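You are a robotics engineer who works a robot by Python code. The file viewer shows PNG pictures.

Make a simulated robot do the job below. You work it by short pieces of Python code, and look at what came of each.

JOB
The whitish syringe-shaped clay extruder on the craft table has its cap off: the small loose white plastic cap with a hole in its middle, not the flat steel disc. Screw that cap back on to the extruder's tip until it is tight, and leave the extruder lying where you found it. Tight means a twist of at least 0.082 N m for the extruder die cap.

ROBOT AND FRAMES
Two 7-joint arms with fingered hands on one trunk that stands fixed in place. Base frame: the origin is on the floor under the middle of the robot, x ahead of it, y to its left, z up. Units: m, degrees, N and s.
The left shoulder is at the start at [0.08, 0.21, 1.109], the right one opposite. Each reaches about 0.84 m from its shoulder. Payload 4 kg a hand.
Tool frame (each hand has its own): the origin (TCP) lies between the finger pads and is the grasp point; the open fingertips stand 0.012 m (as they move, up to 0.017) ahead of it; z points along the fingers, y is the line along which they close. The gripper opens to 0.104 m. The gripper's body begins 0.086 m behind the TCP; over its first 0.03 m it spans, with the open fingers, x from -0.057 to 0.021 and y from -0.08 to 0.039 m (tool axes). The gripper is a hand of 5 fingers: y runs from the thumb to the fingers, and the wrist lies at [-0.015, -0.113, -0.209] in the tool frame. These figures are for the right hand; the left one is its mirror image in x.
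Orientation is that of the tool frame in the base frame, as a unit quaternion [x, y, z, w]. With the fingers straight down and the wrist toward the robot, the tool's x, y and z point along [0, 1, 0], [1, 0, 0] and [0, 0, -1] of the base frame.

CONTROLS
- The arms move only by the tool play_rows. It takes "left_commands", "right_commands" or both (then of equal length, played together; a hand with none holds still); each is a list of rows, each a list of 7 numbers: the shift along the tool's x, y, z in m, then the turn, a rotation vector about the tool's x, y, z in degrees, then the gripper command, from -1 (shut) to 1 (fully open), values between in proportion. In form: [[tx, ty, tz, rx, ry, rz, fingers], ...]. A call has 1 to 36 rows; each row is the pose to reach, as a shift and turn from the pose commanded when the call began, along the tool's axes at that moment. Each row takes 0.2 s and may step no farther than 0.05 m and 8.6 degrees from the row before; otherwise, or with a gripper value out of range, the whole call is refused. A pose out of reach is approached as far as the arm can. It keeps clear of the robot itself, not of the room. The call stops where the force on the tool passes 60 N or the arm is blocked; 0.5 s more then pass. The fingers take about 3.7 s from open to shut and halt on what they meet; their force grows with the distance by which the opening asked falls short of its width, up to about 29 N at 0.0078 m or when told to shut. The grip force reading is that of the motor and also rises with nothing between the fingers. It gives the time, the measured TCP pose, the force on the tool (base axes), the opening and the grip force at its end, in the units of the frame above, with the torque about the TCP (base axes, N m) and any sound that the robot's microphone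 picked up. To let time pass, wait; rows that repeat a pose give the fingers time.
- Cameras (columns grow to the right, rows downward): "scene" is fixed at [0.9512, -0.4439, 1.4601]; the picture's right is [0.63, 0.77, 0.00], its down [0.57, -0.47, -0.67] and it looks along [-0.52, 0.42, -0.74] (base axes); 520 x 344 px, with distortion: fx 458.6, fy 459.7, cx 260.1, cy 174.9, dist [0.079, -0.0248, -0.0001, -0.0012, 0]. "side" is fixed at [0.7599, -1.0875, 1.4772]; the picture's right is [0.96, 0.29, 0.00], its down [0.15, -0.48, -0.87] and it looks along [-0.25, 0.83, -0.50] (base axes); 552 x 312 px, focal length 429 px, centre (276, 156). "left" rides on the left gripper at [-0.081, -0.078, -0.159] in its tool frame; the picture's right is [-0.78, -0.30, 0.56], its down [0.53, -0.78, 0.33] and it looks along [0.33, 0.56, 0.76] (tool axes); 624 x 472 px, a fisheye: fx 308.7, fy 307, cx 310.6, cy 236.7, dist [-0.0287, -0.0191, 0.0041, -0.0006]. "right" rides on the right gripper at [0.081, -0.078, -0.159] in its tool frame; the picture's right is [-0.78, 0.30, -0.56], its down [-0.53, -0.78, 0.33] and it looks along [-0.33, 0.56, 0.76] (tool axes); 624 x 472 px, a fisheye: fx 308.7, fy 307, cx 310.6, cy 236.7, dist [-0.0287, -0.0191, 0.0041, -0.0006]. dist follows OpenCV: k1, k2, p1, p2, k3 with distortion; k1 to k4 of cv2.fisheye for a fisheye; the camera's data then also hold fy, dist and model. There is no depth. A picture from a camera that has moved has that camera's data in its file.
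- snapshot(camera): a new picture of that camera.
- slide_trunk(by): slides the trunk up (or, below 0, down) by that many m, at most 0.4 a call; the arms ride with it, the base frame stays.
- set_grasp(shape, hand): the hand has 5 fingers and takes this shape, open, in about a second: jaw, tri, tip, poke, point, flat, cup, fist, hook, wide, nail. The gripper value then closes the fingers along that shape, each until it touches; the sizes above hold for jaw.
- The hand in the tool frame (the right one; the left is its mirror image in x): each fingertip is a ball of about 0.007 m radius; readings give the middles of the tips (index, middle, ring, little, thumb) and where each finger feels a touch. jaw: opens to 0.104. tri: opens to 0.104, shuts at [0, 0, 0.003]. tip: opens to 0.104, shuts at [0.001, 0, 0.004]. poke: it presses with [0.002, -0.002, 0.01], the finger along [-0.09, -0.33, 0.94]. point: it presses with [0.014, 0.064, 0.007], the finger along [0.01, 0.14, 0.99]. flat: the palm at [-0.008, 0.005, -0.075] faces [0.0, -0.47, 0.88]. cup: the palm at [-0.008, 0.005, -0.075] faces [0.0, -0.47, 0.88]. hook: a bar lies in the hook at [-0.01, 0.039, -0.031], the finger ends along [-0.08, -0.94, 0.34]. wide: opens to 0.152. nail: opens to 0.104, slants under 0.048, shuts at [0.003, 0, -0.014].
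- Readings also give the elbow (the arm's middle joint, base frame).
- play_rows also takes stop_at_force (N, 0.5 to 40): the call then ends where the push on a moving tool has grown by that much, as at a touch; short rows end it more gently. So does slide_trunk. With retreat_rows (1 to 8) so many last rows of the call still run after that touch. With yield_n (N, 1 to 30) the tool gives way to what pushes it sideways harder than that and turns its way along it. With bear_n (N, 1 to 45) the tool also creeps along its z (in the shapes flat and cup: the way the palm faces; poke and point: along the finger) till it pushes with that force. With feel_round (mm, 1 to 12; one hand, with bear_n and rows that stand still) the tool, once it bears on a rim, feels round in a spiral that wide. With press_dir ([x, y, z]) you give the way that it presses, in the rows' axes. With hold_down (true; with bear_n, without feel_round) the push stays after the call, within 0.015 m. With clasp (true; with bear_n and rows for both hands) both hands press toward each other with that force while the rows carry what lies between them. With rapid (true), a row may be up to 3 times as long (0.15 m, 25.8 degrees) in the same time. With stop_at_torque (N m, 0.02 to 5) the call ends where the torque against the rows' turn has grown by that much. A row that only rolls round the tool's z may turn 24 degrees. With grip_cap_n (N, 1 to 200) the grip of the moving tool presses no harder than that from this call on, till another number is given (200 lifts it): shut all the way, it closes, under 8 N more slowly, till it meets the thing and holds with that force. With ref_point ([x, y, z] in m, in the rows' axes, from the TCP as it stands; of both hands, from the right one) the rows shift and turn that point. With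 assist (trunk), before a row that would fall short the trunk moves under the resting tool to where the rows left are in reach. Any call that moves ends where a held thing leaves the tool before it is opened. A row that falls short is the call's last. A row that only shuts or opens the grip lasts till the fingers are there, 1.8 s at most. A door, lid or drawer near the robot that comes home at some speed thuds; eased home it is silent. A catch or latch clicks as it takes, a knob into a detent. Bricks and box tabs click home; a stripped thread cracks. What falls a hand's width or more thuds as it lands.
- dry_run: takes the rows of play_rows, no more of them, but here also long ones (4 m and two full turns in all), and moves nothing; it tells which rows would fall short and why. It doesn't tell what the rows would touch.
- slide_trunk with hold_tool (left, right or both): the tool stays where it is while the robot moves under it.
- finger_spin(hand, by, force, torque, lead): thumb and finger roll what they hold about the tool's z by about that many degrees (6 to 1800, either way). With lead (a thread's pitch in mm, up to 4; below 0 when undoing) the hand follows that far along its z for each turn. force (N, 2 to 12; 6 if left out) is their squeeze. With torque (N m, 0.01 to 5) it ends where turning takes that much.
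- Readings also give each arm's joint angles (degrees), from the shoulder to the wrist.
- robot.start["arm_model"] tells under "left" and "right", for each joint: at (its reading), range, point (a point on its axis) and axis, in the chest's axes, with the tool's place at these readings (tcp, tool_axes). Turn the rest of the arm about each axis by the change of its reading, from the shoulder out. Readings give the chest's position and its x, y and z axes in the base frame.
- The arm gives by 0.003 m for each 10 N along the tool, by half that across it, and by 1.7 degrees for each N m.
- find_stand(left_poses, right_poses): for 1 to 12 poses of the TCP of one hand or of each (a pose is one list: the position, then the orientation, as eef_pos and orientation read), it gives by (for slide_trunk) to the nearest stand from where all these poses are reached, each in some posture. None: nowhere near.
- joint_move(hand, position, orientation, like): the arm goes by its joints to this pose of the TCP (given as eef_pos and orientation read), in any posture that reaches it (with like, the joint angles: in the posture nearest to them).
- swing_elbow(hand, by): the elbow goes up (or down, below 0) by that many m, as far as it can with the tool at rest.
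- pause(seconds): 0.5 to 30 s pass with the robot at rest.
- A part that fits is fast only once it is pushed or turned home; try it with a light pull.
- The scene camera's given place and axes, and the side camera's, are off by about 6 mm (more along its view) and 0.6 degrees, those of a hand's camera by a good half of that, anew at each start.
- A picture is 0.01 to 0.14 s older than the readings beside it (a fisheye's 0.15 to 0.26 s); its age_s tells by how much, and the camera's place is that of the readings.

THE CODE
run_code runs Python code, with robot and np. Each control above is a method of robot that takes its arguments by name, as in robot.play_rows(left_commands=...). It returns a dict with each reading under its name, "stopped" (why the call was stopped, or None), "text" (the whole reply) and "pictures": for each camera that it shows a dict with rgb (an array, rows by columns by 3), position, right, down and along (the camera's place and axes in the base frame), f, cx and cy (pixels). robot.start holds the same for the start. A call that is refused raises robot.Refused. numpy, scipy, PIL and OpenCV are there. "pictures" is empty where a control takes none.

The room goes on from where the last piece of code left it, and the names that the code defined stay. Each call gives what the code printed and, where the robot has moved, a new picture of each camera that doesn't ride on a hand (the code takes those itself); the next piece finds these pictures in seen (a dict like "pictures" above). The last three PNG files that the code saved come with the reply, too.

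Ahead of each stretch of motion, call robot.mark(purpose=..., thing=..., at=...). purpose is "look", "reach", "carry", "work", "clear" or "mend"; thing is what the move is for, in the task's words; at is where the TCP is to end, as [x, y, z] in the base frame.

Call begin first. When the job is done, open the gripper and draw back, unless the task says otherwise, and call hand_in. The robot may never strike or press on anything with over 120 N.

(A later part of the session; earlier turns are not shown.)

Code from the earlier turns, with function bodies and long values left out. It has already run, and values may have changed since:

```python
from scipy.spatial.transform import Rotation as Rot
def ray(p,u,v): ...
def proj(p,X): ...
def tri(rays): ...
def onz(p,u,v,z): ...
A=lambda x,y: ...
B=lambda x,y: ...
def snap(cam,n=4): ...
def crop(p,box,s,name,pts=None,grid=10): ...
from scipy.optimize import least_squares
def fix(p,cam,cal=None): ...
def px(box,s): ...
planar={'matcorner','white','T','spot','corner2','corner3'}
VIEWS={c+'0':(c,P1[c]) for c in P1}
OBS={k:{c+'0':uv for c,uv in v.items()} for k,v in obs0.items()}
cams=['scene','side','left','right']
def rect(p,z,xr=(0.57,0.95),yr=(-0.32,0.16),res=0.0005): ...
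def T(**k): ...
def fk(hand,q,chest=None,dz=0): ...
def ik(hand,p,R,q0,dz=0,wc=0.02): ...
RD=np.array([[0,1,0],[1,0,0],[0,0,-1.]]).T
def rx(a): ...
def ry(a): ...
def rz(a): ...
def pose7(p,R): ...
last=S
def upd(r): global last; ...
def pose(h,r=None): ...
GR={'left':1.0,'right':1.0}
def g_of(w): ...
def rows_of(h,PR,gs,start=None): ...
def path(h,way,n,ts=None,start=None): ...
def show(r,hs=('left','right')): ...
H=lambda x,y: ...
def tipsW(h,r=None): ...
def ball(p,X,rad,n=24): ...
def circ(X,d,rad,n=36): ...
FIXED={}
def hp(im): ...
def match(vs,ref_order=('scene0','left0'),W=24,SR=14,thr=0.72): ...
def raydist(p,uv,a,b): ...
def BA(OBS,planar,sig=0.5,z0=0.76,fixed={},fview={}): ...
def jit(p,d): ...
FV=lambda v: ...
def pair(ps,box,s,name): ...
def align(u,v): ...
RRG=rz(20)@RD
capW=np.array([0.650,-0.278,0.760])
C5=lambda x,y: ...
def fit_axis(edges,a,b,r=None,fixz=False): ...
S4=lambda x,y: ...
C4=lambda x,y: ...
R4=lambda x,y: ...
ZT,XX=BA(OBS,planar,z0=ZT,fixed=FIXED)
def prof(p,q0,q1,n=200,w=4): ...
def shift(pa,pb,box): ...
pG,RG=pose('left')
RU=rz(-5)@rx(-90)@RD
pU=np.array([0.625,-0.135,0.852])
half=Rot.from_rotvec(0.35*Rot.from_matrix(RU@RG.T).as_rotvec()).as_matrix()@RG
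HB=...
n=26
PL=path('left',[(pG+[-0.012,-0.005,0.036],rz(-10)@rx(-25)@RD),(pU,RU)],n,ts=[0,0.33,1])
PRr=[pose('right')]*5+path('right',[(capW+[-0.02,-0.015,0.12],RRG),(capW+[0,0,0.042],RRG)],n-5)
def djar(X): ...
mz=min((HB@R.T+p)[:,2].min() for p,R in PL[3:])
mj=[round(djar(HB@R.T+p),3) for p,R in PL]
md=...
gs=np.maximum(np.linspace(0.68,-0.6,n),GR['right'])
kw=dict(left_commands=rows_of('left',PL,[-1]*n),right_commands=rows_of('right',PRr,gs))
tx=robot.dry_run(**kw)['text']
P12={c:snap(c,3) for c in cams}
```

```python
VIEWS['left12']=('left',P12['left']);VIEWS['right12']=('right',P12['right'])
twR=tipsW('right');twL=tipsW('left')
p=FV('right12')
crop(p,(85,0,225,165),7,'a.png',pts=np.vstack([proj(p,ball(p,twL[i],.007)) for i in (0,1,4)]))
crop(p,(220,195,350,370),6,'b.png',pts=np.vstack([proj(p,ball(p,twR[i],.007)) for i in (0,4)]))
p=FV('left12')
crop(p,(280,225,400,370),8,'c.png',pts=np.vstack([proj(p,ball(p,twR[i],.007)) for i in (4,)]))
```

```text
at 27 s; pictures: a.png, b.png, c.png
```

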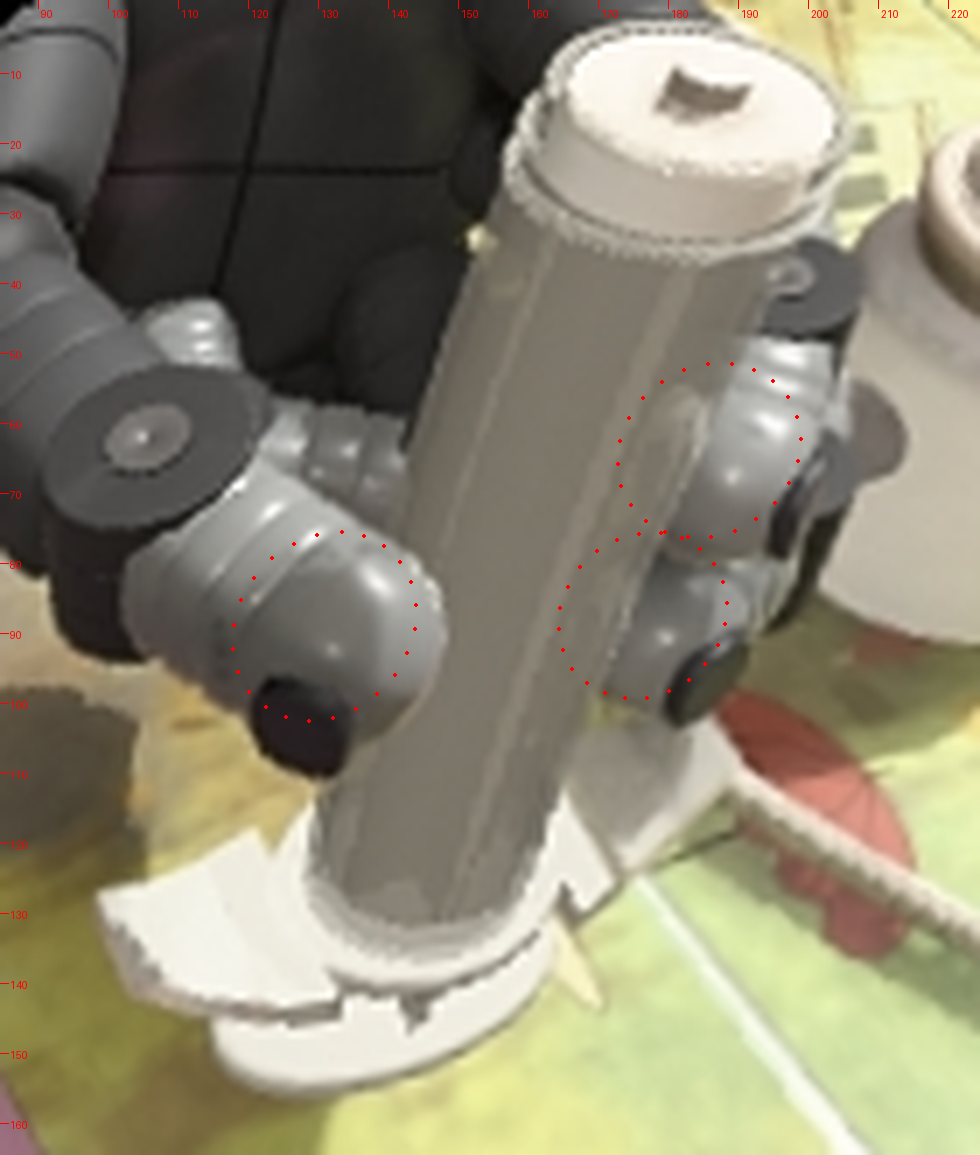

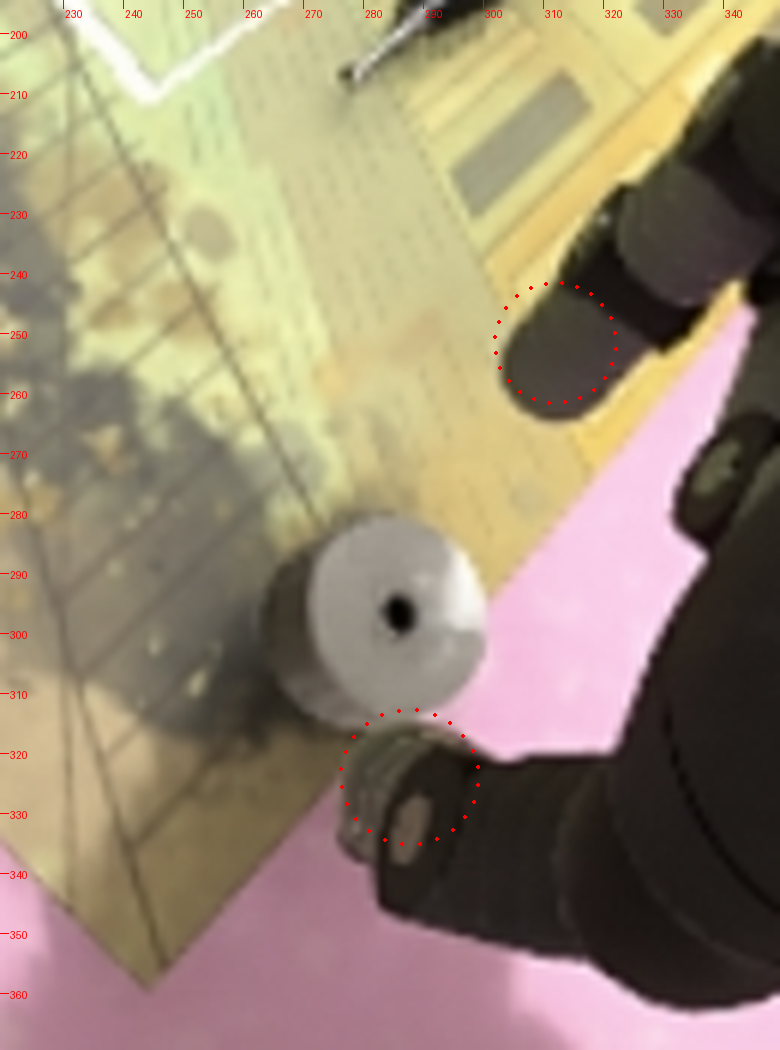

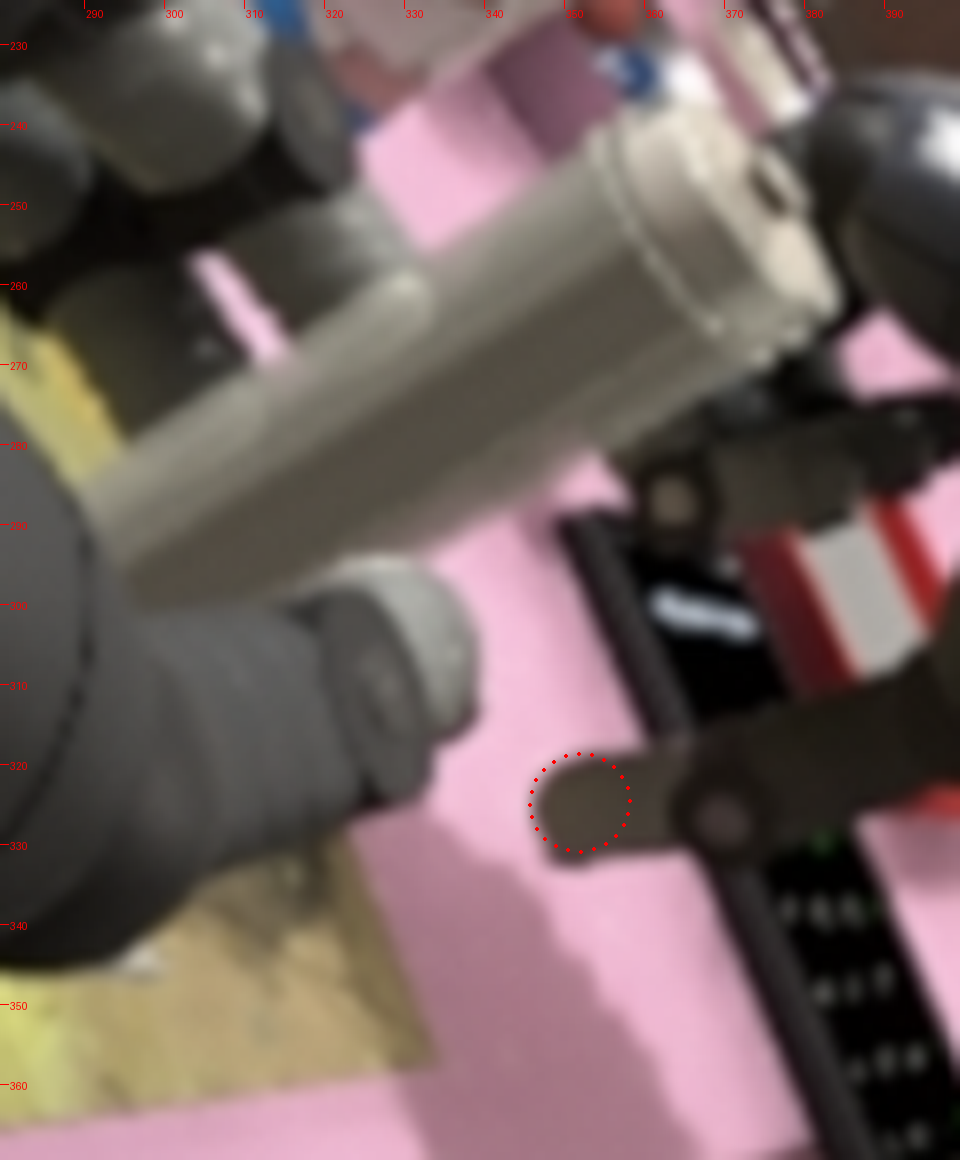

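```python
A12=px((85,0),7);B12=px((220,195),6);C12=px((280,225),8)
OBS['ri12']={'right12':B12(558,362)};FIXED['ri12']=twR[0]
OBS['rt12']={'right12':B12(408,792),'left12':C12(585,808)};FIXED['rt12']=twR[4]
OBS['lt12']={'left12':C12(388,648),'right12':A12(348,645)};FIXED['lt12']=twL[4]
OBS['li12']={'left12':C12(352,268),'right12':A12(728,470)};FIXED['li12']=twL[0]
OBS['cap']['right12']=B12(399,614);OBS['matcorner']['right12']=B12(150,993);OBS['white']['right12']=B12(152,95);OBS['spot']['right12']=B12(209,235);OBS['matcorner']['left12']=C12(440,1068)
OBS['nub12']={'right12':A12(705,80),'left12':C12(778,185)}
match(['right12','left12'],thr=0.7)
ZT,XX=BA(OBS,planar,z0=ZT,fixed=FIXED)
print('cap',XX['cap'],'nub',XX['nub12'],'ri',XX['ri12'],'rt',XX['rt12'])
F={c:FV(c+'0') for c in cams};F['l']=FV('left12');F['r']=FV('right12')
E=[(F['r'],A12(*q),1,.0003) for q in [(490,215),(440,340),(408,440),(305,840),(778,265),(700,450),(640,600),(560,810)]]+[(F['l'],C12(*q),1,.0003) for q in [(580,152),(450,243),(290,355),(110,463),(700,400),(600,458),(450,545)]]+[(F['r'],A12(700,104),0,.0003),(F['l'],C12(762,210),0,.0005)]
res=fit_axis(E,np.array([.625,-.137,.894]),np.array([.625,-.137,.814]));print(res)
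A_,B_=res[:2];u=(A_-B_)/np.linalg.norm(A_-B_);print('tilt deg',np.degrees(u[:2]))
print('disc centre',T(r=A12(700,104),l=C12(762,210)))
M=np.vstack([circ(A_,u,.0102),circ(B_,u,.0102)])
crop(F['r'],(85,0,225,165),7,'a.png',pts=proj(F['r'],M))
p=fix(P12['scene'],'scene');crop(p,(260,180,320,250),12,'b.png',pts=proj(p,M))
p=fix(P12['side'],'side');crop(p,(305,155,365,255),10,'c.png',pts=proj(p,M))
```

```text
{'left12': 3, 'right12': 15}
scene [-2.9478 10.9436 -2.59  ] [-0.1391  0.0021  0.2878]
side [ 2.2458 -0.8417  2.4503] [-0.0638 -0.2636 -0.1731]
left [-2.2408  3.4944 -3.8189] [-0.2727 -0.2422 -0.0083]
right [ 0.4935  2.5307 -4.6943] [-0.1276 -0.0082  0.0831]
 jit left0 [ 0.9  -0.63 -1.49] [-0.03 -0.01  0.06]
 jit right0 [-0.95 -1.7  -0.13] [-0.    0.02 -0.06]
 jit left1 [-0.24 -1.1  -0.58] [-0.07  0.03 -0.02]
 jit left2 [ 1.16 -1.07  1.2 ] [ 0.03 -0.03 -0.  ]
 jit left5 [-1.15  1.73 -0.48] [ 0.04  0.03 -0.02]
 jit right5 [-0.34  0.03  0.11] [0.   0.   0.03]
 jit left6 [-0.05  0.9   1.22] [ 0.02  0.01 -0.01]
 jit left12 [0.65 0.81 0.16] [0.06 0.02 0.03]
 jit right12 [-0.16  1.26  0.16] [ 0.01 -0.01 -0.  ]
z 0.7620473156051858 0.0007343713988076867 rms 0.5371731726077695
cap [ 0.649  -0.2795  0.7752] nub [ 0.6256 -0.1361  0.8976] ri [ 0.6736 -0.2675  0.7984] rt [ 0.6214 -0.2861  0.8002]
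(array([ 0.6254, -0.1365,  0.894 ]), array([ 0.6241, -0.1359,  0.814 ]), np.float64(0.010354150759088208), array([-0.7,  0.7,  0.7,  1.4, -1.6,  0.3,  1.2,  1.2,  0.7, -0.2, -1.7,
        0.4,  0.2, -0.7, -1.7,  0.8,  1.5,  0. , -0.1, -0.1, -0.1,  0.3]), array([0.1638, 0.2329, 0.3009, 0.3874, 0.0774]))
tilt deg [ 0.9033 -0.4294]
disc centre (array([ 0.6251, -0.1369,  0.8958]), [np.float64(0.0005203114036417107), np.float64(0.0005203114036416573)])
at 27 s; pictures: a.png, b.png, c.png
```

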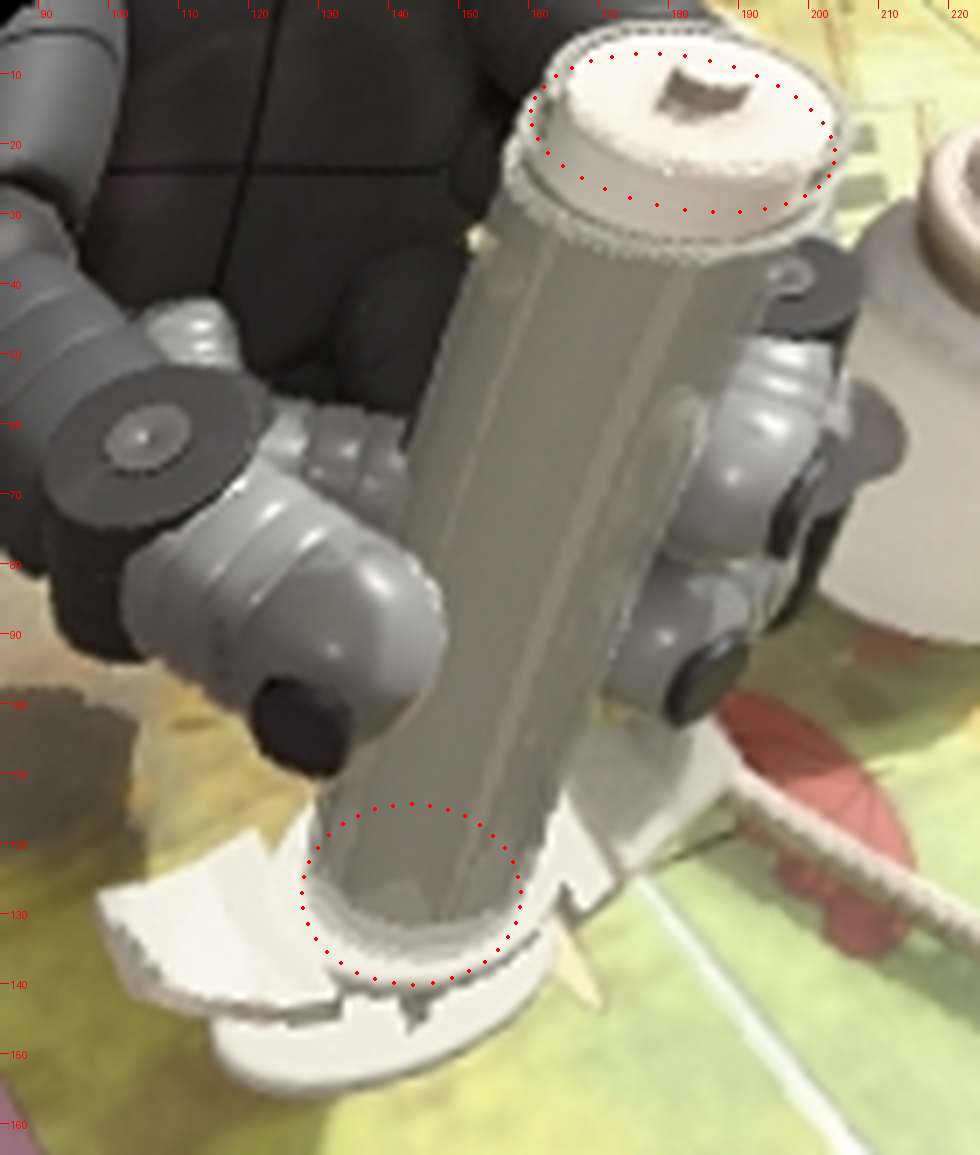

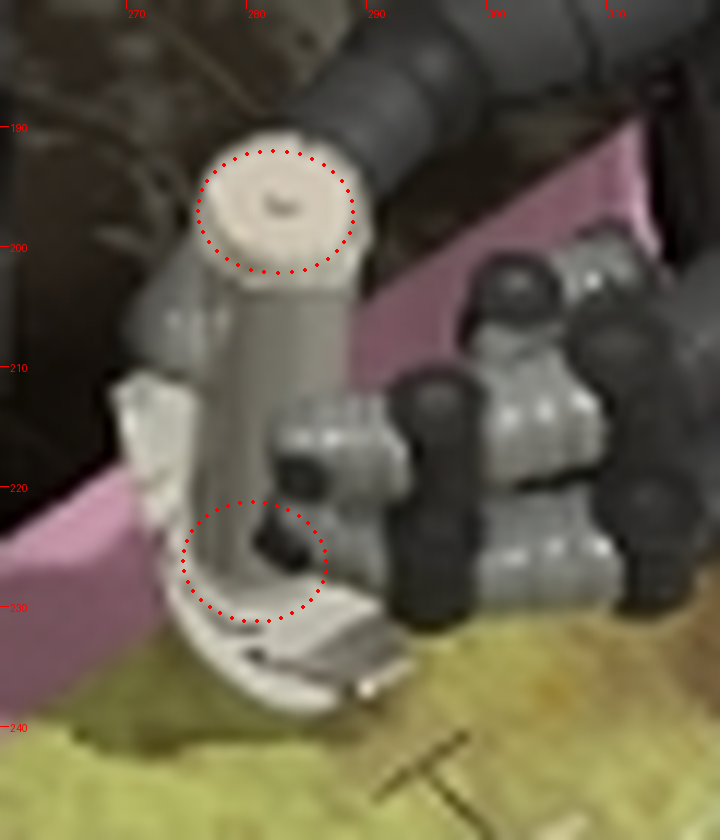

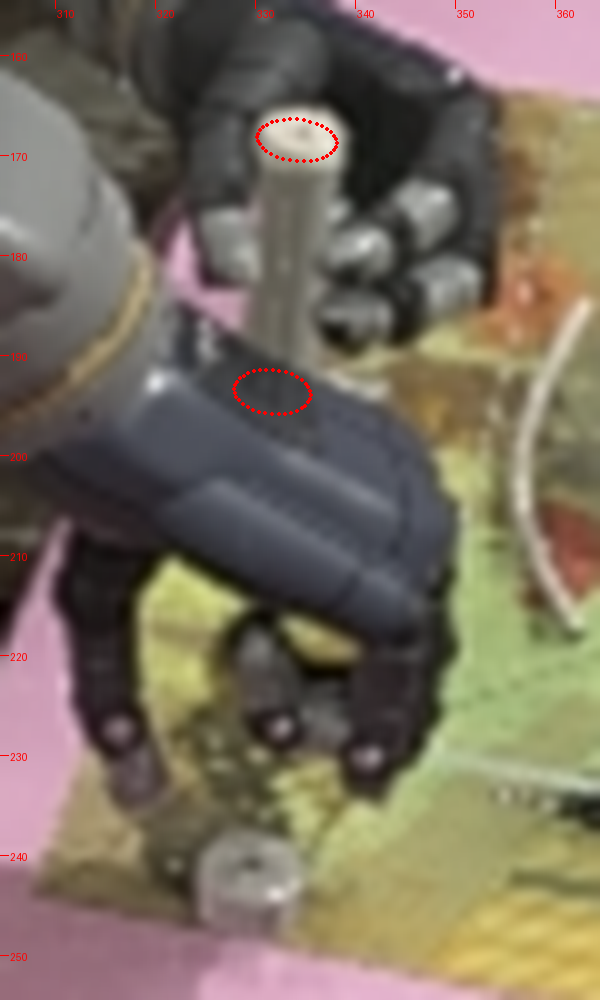

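```python
TIP=np.array([0.6254,-0.1366,0.8958]);UB=u.copy()
p0,R0=pose('right')
mid=(XX['ri12']+XX['rt12'])/2
d=np.array([XX['cap'][0],XX['cap'][1],ZT+0.0078])-mid;print(d)
robot.mark(purpose='reach',thing='white plastic cap',at=[float(v) for v in p0+d])
PRr=[(p0+d*np.array([min(1,2*s),min(1,2*s),s]),RRG) for s in (0.17,0.33,0.5,0.66,0.8,0.9,0.96,1)]
GR['right']=g_of(0.035)
upd(robot.play_rows(right_commands=rows_of('right',PRr,[GR['right']]*8),stop_at_force=3));show(last,['right']);print(tipsW('right'))
r13=last
P13={c:snap(c,3) for c in cams}
p=fix(P13['right'],'right');twR=tipsW('right')
crop(p,(235,215,365,360),7,'a.png',pts=np.vstack([proj(p,ball(p,twR[i],.007)) for i in (0,4)]))
crop(P13['side'],(300,205,365,260),14,'b.png')
```

```text
[ 0.0015 -0.0027 -0.0295]
t 28.8 stopped None
right [0.6521, -0.2809, 0.7729] [0.572, 0.82, 0.0, -0.001] F [0.7, -1.3, 0.9] T [-0.01, -0.03, 0.01] w 0.035 gf 0.0 q [39.4, 55.2, -53.6, 60.5, 51.6, -62.4, -16.4]
   tips [[-0.0002, 0.025, 0.0034], [-0.0082, -0.0043, -0.0467], [-0.0246, -0.0072, -0.0547], [-0.0372, -0.0082, -0.0625], [0.0, -0.0267, 0.0034]]
{'left_touch': [[-0.009, 0.01, 0.0015], [0.009, 0.0105, 0.0018], None, None, [-0.0001, -0.0096, 0.001]], 'right_touch': [[0.0031, 0.0276, 0.0117], None, None, None, None], "right joints allow a turn about the tool's z of": [120.0, -50.0]}
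[[ 0.6756 -0.2724  0.7695]
 [ 0.651  -0.2901  0.8196]
 [ 0.6539 -0.3065  0.8276]
 [ 0.6574 -0.3187  0.8353]
 [ 0.627  -0.2901  0.7695]]
at 29 s; pictures: scene, side, a.png, b.png
```

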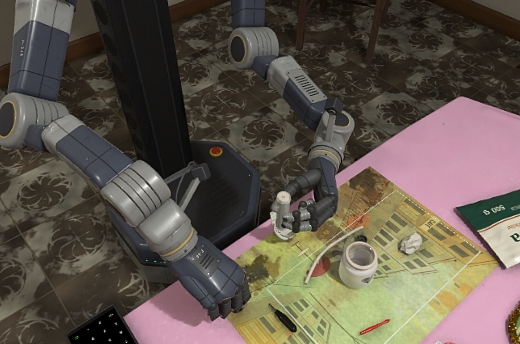

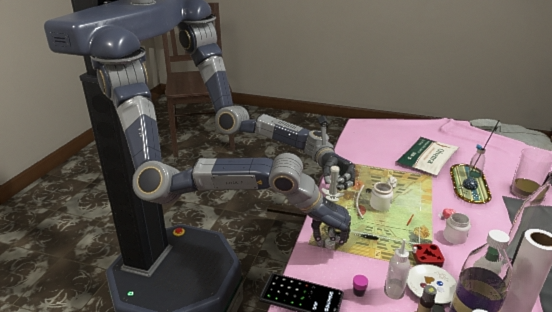

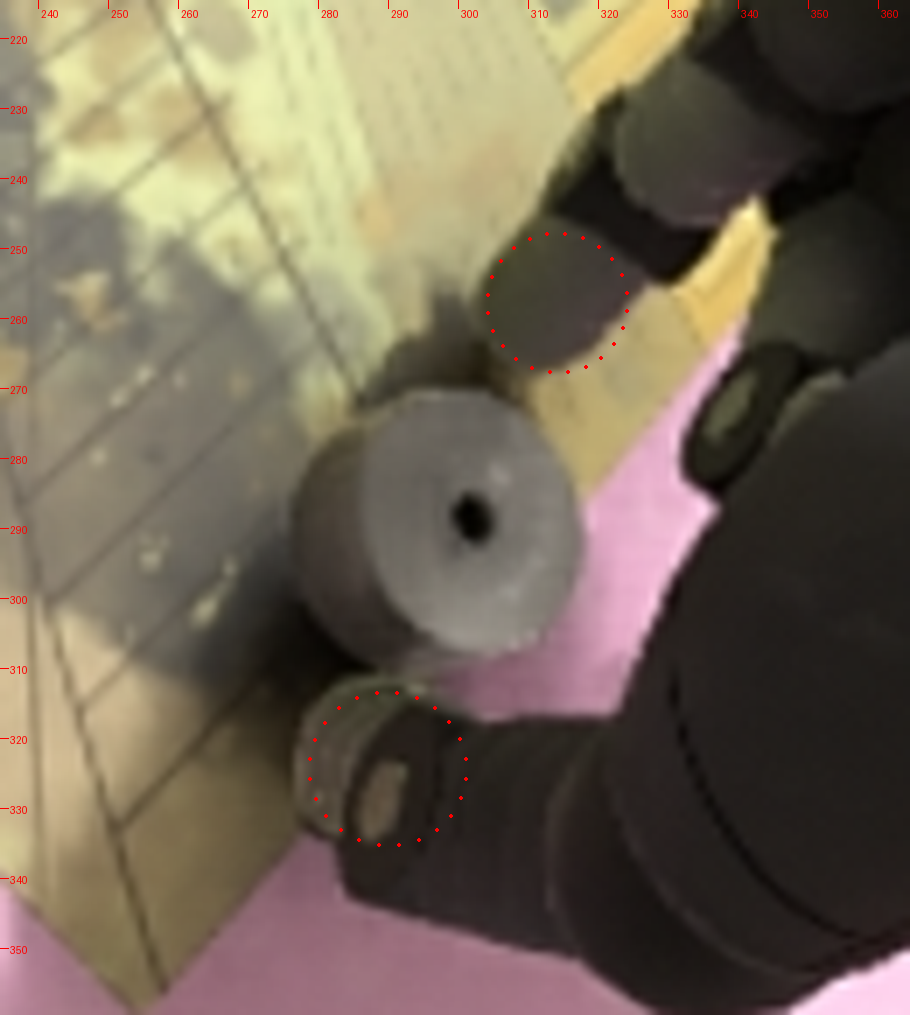

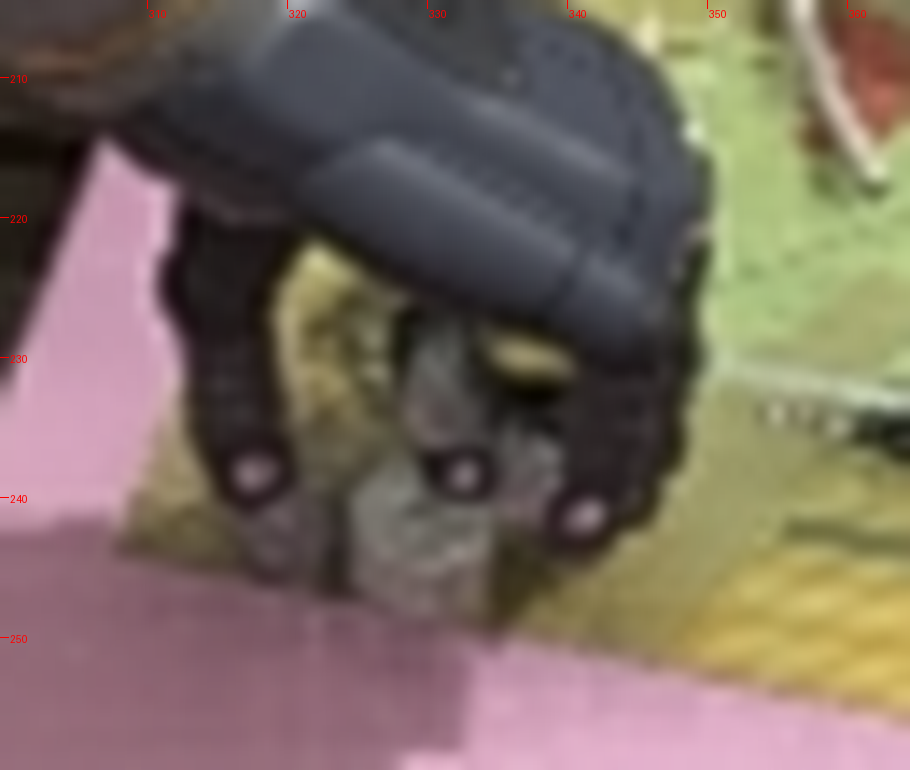

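```python
A13=px((235,215),7)
def toolcam(p,h,r=None):
    pp,R=pose(h,r);q=dict(p);q['position']=R.T@(p['position']-pp)
    for k in('right','down','along'): q[k]=R.T@p[k]
    return q
pt=toolcam(fix(P13['right'],'right'),'right')
rim=[A13(*q) for q in [(362,480),(385,408),(450,387),(520,410),(565,465),(585,540),(560,620),(490,653),(425,630),(380,565)]]
for z in (-0.0015,-0.0005,0.0005):
    Xs=np.array([onz(pt,*uv,z) for uv in rim]);o=least_squares(lambda c:np.linalg.norm(Xs[:,:2]-c[:2],axis=1)-c[2],[0,0,.012]);print(z,o.x,o.fun.std())
Xs=np.array([onz(pt,*A13(*q),0.0117) for q in [(291,510),(305,452),(345,422),(305,590),(345,645),(385,668)]]);o=least_squares(lambda c:np.linalg.norm(Xs[:,:2]-c[:2],axis=1)-.012,[0,0]);print(o.x,o.fun)
print('index',onz(pt,*A13(548,302),0.004),'thumb',onz(pt,*A13(377,757),0.003))
```

```text
-0.0015 [ 0.0027 -0.0027  0.0123] 0.0004383846841838462
-0.0005 [ 0.0022 -0.0022  0.0124] 0.0004410894555381406
0.0005 [ 0.0017 -0.0017  0.0125] 0.00044379422689260297
[ 0.0034 -0.0027] [-0.0004  0.0005  0.0005 -0.0004  0.0002  0.0007]
index [0.0005 0.0249 0.004 ] thumb [ 0.0016 -0.0263  0.003 ]
at 29 s; pictures: none, as the robot has not moved
```

```python
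row=[0.0018,-0.0016,-0.0003,0,0,0]
upd(robot.play_rows(right_commands=[row+[GR['right']]]+[row+[-1]]*4,grip_cap_n=6));GR['right']=-1;show(last)
r14=last
P14={c:snap(c,3) for c in ['right','side']}
p=fix(P14['right'],'right');twR=tipsW('right')
crop(p,(235,215,365,360),7,'a.png',pts=np.vstack([proj(p,ball(p,twR[i],.007)) for i in (0,4)]))
crop(P14['side'],(300,205,365,260),14,'b.png')
```

```text
t 30.7 stopped None
left [0.625, -0.1346, 0.8504] [0.523, 0.48, -0.519, 0.476] F [-0.1, 0.0, -0.4] T [-0.02, -0.01, -0.01] w 0.0167 gf 12.5 q [-27.9, 39.0, 27.9, 45.9, 79.1, -50.4, -10.8]
   tips [[-0.0094, 0.0152, 0.004], [0.009, 0.0152, 0.0042], [0.0254, -0.0027, -0.0657], [0.0374, -0.0057, -0.0711], [0.0001, -0.0147, 0.0029]]
right [0.6489, -0.279, 0.7733] [0.572, 0.82, 0.0, -0.001] F [-0.1, 0.3, 0.3] T [-0.03, 0.04, -0.01] w 0.022 gf 2.6 q [39.7, 54.9, -53.7, 61.4, 51.3, -62.6, -15.9]
   tips [[-0.0003, 0.0167, 0.0041], [-0.0085, -0.0031, -0.0539], [-0.0249, -0.0069, -0.0611], [-0.0362, -0.0073, -0.067], [-0.0006, -0.0186, 0.0027]]
{'left_mean force': [0.27, 0.1, -0.46], 'left_touch': [[-0.0089, 0.0102, 0.0016], [0.0091, 0.0115, 0.0024], None, None, [-0.0002, -0.0095, 0.0008]], 'right_mean force': [-0.07, 0.15, 0.48], 'right_touch': [[0.0007, 0.0127, 0.0052], None, None, None, [-0.0005, -0.0132, 0.003]], "right joints allow a turn about the tool's z of": [120.0, -50.0]}
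at 31 s; pictures: scene, side, a.png, b.png
```

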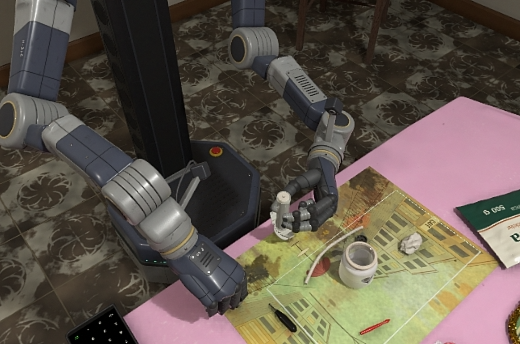

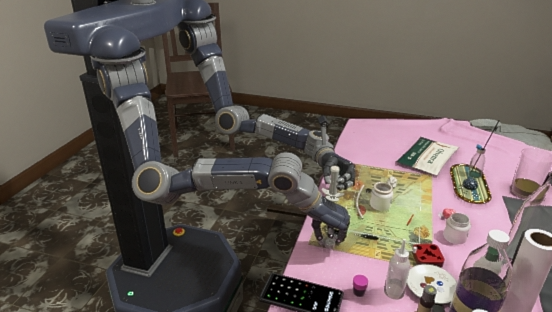

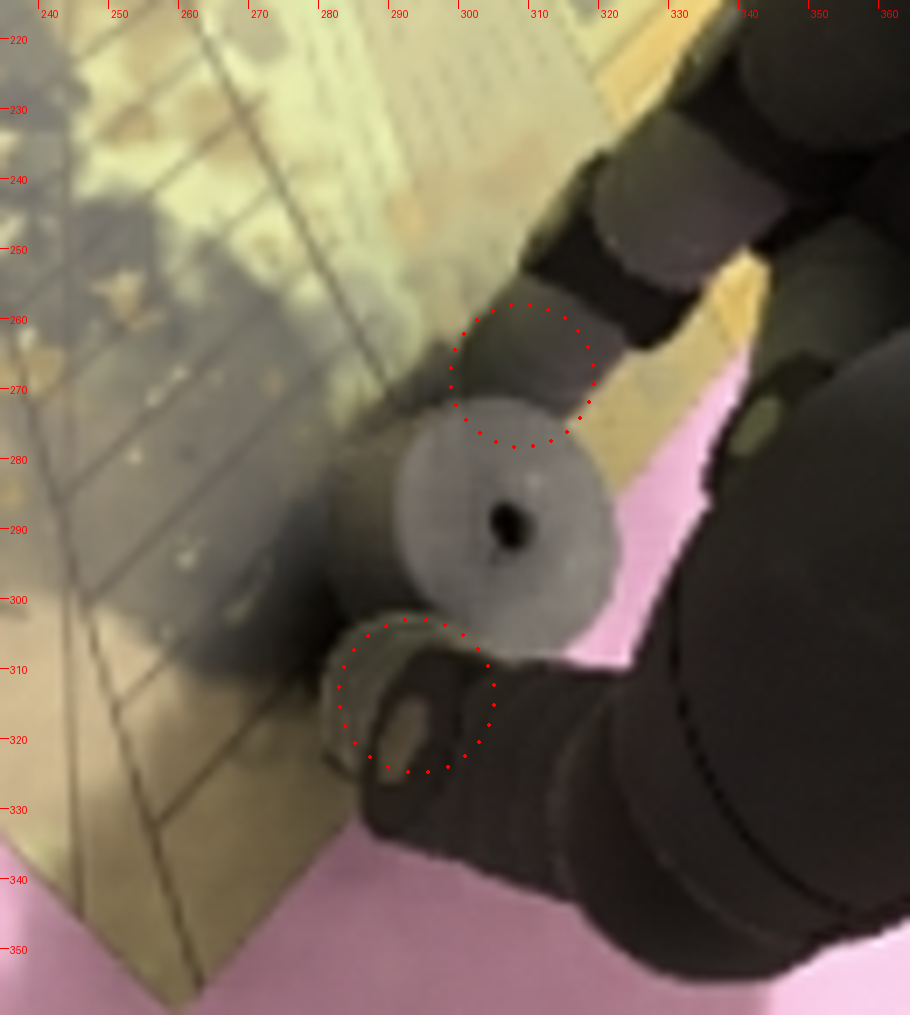

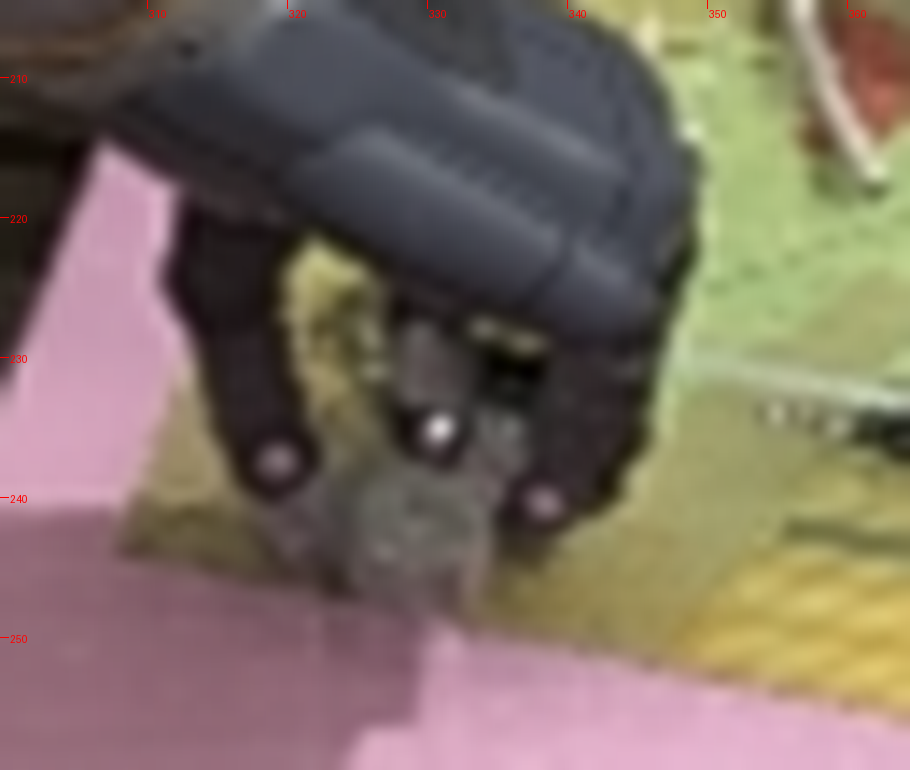

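```python
p0,R0=pose('right')
RP=align(np.array([0,0,1.]),UB)@RRG
hovR=TIP+UB*0.0185
n=20
PRr=[(p0,R0)]+path('right',[(p0+[0,0,0.025],R0),(p0+[-0.006,0.035,0.125],RP),(hovR+[0.003,-0.022,0.012],RP),(hovR,RP)],n)
kw=dict(right_commands=rows_of('right',PRr,[-1]*(n+1)))
tx=robot.dry_run(**kw)['text'];print(tx[:40]);print(np.array([p for p,_ in PRr])[9:])
if tx.startswith('every row'):
    robot.mark(purpose='carry',thing='white plastic cap',at=[float(v) for v in TIP+UB*0.008])
    upd(robot.play_rows(**kw));show(last)
    r15=last
    P15={c:snap(c,4) for c in cams}
    crop(P15['right'],(205,215,365,360),7,'a.png')
    crop(P15['left'],(320,180,460,310),8,'b.png')
    crop(P15['side'],(305,135,370,205),14,'c.png')
```

```text
every row is in reach
right fingertips a
[[ 0.6451 -0.257   0.8804]
 [ 0.6435 -0.2477  0.8944]
 [ 0.6417 -0.2368  0.9037]
 [ 0.6389 -0.2209  0.9119]
 [ 0.6358 -0.2026  0.9186]
 [ 0.6328 -0.1846  0.9232]
 [ 0.6303 -0.1692  0.9257]
 [ 0.6285 -0.1573  0.9262]
 [ 0.6272 -0.1484  0.9228]
 [ 0.6264 -0.1419  0.9183]
 [ 0.6259 -0.138   0.9153]
 [ 0.6257 -0.1367  0.9143]]
t 35.2 stopped None
left [0.625, -0.1344, 0.8505] [0.523, 0.48, -0.519, 0.476] F [-0.4, -0.1, -0.7] T [0.01, 0.04, 0.01] w 0.0157 gf 12.0 q [-27.9, 39.0, 28.0, 45.7, 79.3, -50.4, -11.1]
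   tips [[-0.0092, 0.0137, 0.0039], [0.009, 0.0152, 0.0042], [0.0254, -0.0027, -0.0657], [0.0374, -0.0057, -0.0711], [0.0, -0.0166, 0.0035]]
right [0.6251, -0.1359, 0.9148] [0.572, 0.82, 0.0, -0.009] F [-1.0, -0.9, 0.3] T [0.0, -0.01, -0.02] w 0.0223 gf 2.7 q [27.5, 67.1, -53.2, 77.3, 48.3, -81.0, 12.5]
   tips [[-0.0003, 0.0167, 0.0041], [-0.0085, -0.0045, -0.0534], [-0.0249, -0.0069, -0.0611], [-0.0362, -0.0073, -0.067], [-0.0006, -0.0186, 0.0027]]
{'left_touch': [[-0.0087, 0.0098, 0.0024], [0.0083, 0.0101, 0.0026], None, None, [0.0, -0.0105, 0.0005]], 'right_touch': [[0.0002, 0.0117, 0.0032], None, None, None, [-0.0019, -0.0128, 0.003]], "right joints allow a turn about the tool's z of": [130.0, -90.0]}
at 35 s; pictures: scene, side, a.png, b.png, c.png
```

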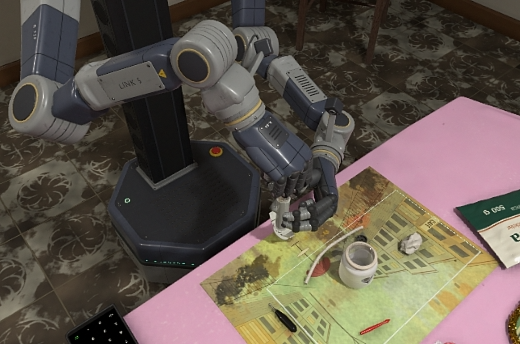

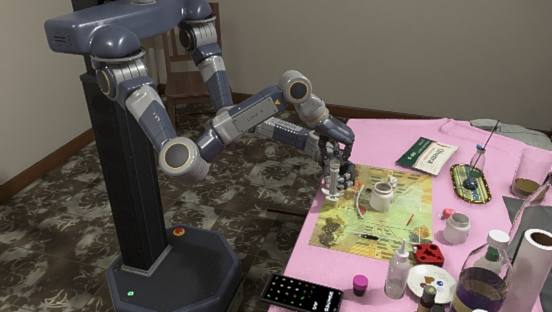

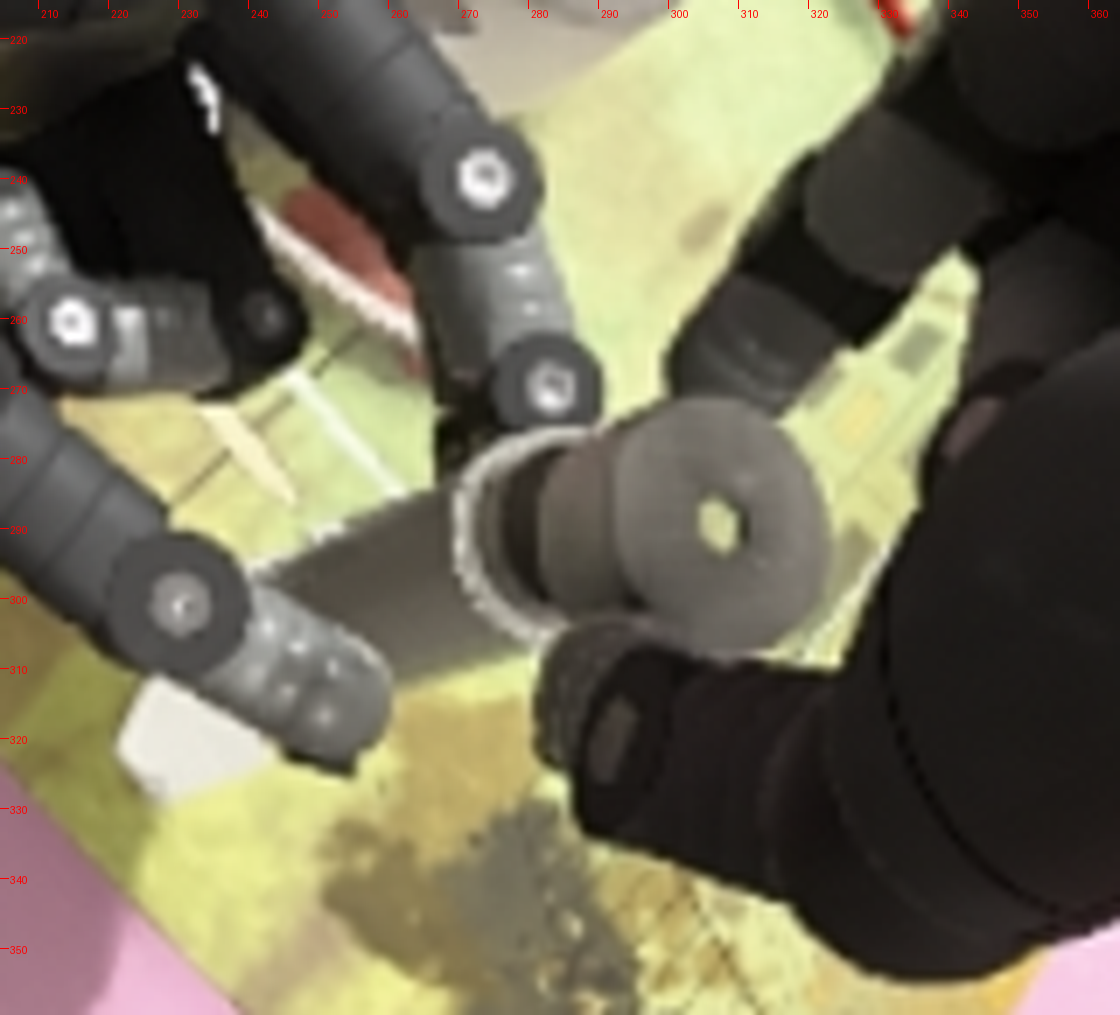

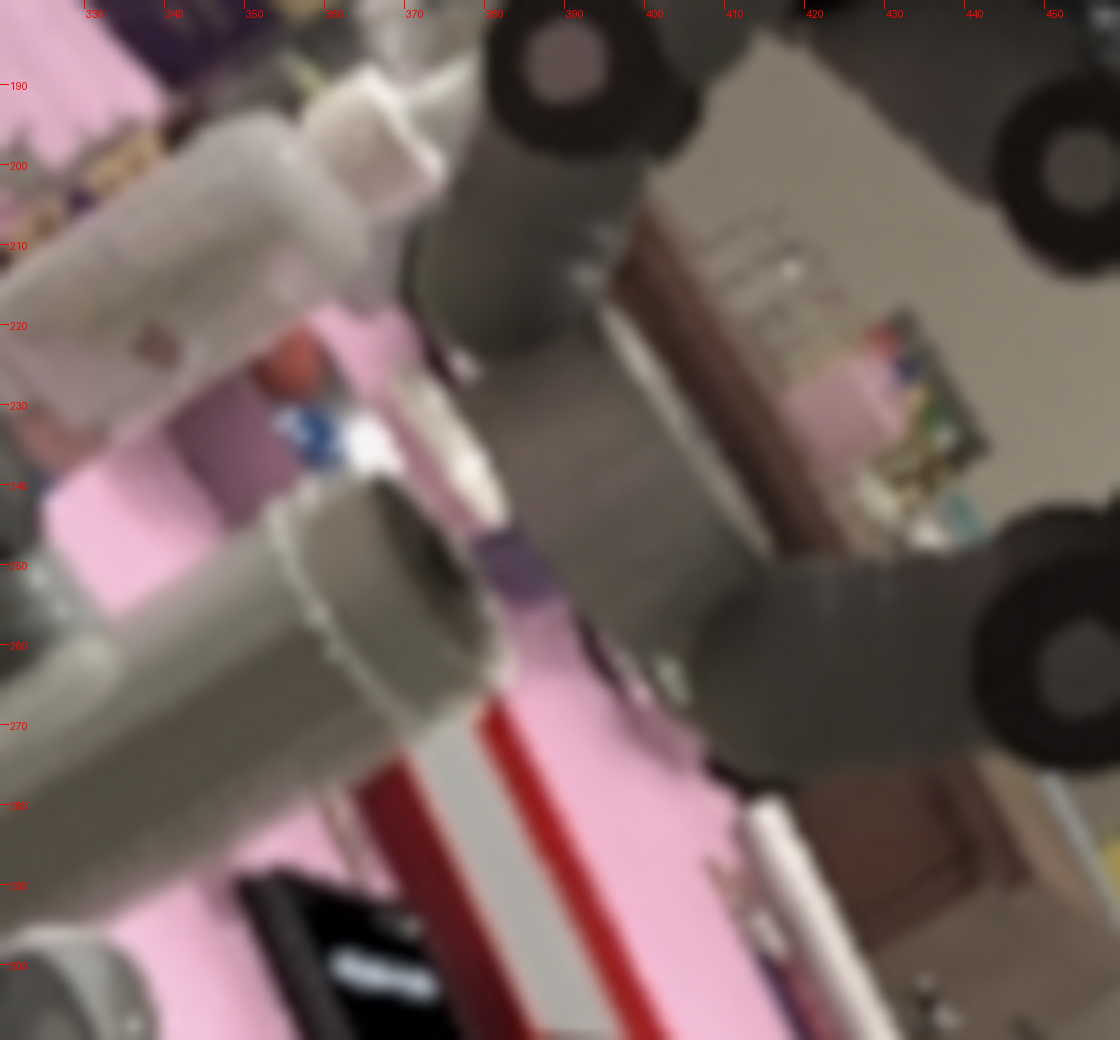

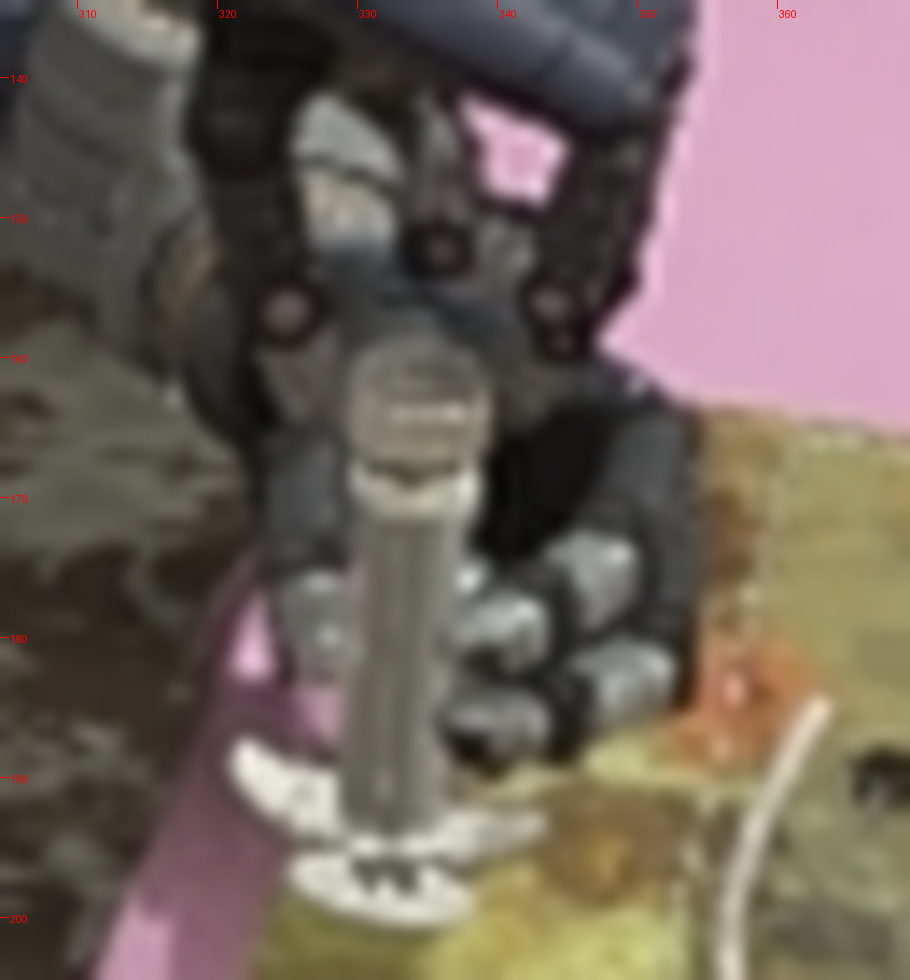

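```python
A15=px((205,215),7);B15=px((320,180),8)
pl_=fix(P15['left'],'left');pr_=fix(P15['right'],'right')
def un(t): v=np.array([t[0],t[1],1.]);return v/np.linalg.norm(v)
def dcirc(p,uv,c,u,r):
    q=proj(p,circ(c,u,r,360));d=np.linalg.norm(q-uv,axis=1);i=d.argmin();t=q[(i+1)%360]-q[i-1];t/=np.linalg.norm(t);e=np.array(uv)-q[i]
    return t[0]*e[1]-t[1]*e[0]
def fit_both(pl_,pr_,D,c0,t0):
    def f(x):
        c,uc,t,ub=x[:3],un(x[3:5]),x[5:8],un(x[8:10]);Rc,Hc,Rr2,hr=x[10:14]
        pl2=dict(pl_);pl2['position']=pl_['position']+x[14:17];cam={'l':pl2,'r':pr_};r=[]
        for (k,kind),pts in D.items():
            p=cam[k]
            for uv in pts:
                if kind=='captop': r.append(dcirc(p,uv,c+Hc*uc,uc,Rc))
                if kind=='capbot': r.append(dcirc(p,uv,c,uc,Rc))
                if kind=='capside': r.append((abs(raydist(p,uv,c,c+uc))-Rc)/.0006)
                if kind=='ring': r.append(dcirc(p,uv,t-hr*ub,ub,Rr2))
                if kind=='disc': r.append(dcirc(p,uv,t,ub,.0089))
                if kind=='barrel': r.append((abs(raydist(p,uv,t,t+ub))-.0103)/.0006)
        return np.concatenate([np.array(r)/.5,(x[10:14]-[.0123,.0122,.0105,.005])/[.0003,.0007,.0005,.0007],x[14:17]/.001,(x[3:5]-UB[:2])/.05,(x[8:10]-UB[:2])/.02,(x[5:8]-t0)/.003])
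    o=least_squares(f,[*c0,0,0,*t0,0,0,.0123,.0122,.0105,.005,0,0,0],x_scale=.001,diff_step=None)
    x=o.x;cov=np.linalg.inv(o.jac.T@o.jac);J=np.zeros((3,17));J[:,:3]=np.eye(3);J[:,5:8]=-np.eye(3)
    print('cap bottom',x[:3],'tilt',np.degrees(x[3:5]).round(1),'tip',x[5:8],'tilt',np.degrees(x[8:10]).round(1),'dims',x[10:14],'dl',x[14:17])
    print('cap-tip mm',((x[:3]-x[5:8])*1000).round(2),'sd',(np.sqrt(np.diag(J@cov@J.T))*1000).round(2),'tilt sd',np.degrees(np.sqrt(np.diag(cov)[[3,4,8,9]])).round(1),'rms',np.sqrt(np.mean(o.fun**2)).round(2))
    c,uc,t,ub=x[:3],un(x[3:5]),x[5:8],un(x[8:10])
    M=np.vstack([circ(c,uc,x[10]),circ(c+x[11]*uc,uc,x[10]),circ(t-x[13]*ub,ub,x[12]),circ(t,ub,.0089),circ(t-.03*ub,ub,.0103)])
    pl2=dict(pl_);pl2['position']=pl_['position']+x[14:17]
    return x,M,pl2
D={('r','captop'):[A15(*q) for q in [(613,500),(628,440),(665,404),(710,397),(760,410),(808,465),(831,550),(815,612),(785,647),(680,643),(635,590)]],
 ('r','capbot'):[A15(*q) for q in [(538,525),(548,475),(575,443),(543,575),(562,615)]],
 ('r','ring'):[A15(*q) for q in [(462,525),(472,478),(505,443),(550,432),(468,575),(495,612),(530,636)]],
 ('r','disc'):[A15(*q) for q in [(502,520),(512,475),(540,450),(510,570),(535,603)]],
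 ('r','barrel'):[A15(*q) for q in [(290,562),(350,527),(440,483),(410,684),(470,668),(520,654)]],
 ('l','barrel'):[B15(*q) for q in [(135,614),(210,568),(30,675),(125,920),(200,878),(310,815)]],
 ('l','ring'):[B15(*q) for q in [(276,522),(290,572),(318,625),(355,685),(398,728)]],
 ('l','disc'):[B15(*q) for q in [(375,490),(392,540),(425,595)]],
 ('l','captop'):[B15(*q) for q in [(602,328),(640,388),(690,460),(745,535),(612,305),(690,412),(760,520)]],
 ('l','capbot'):[B15(*q) for q in [(462,415),(490,470),(510,510),(568,595),(620,648)]]}
x15,M,pl2=fit_both(pl_,pr_,D,TIP+[0,0,.007],TIP)
crop(P15['right'],(225,235,345,335),9,'a.png',pts=proj(pr_,M))
crop(P15['left'],(320,195,440,300),9,'b.png',pts=proj(pl2,M))
print(shift(P12['left'],P15['left'],(300,255,345,300)))
```

```text
cap bottom [ 0.6241 -0.1377  0.9032] tilt [ 4.3 -6.4] tip [ 0.625  -0.1338  0.8957] tilt [-0.8  0.9] dims [0.0126 0.0132 0.0107 0.0069] dl [0.0027 0.0003 0.0001]
cap-tip mm [-0.92 -3.86  7.51] sd [0.29 0.24 0.25] tilt sd [0.6 0.5 0.5 0.3] rms 1.19
(array([0.16, 0.56]), 0.98)
at 35 s; pictures: a.png, b.png
```

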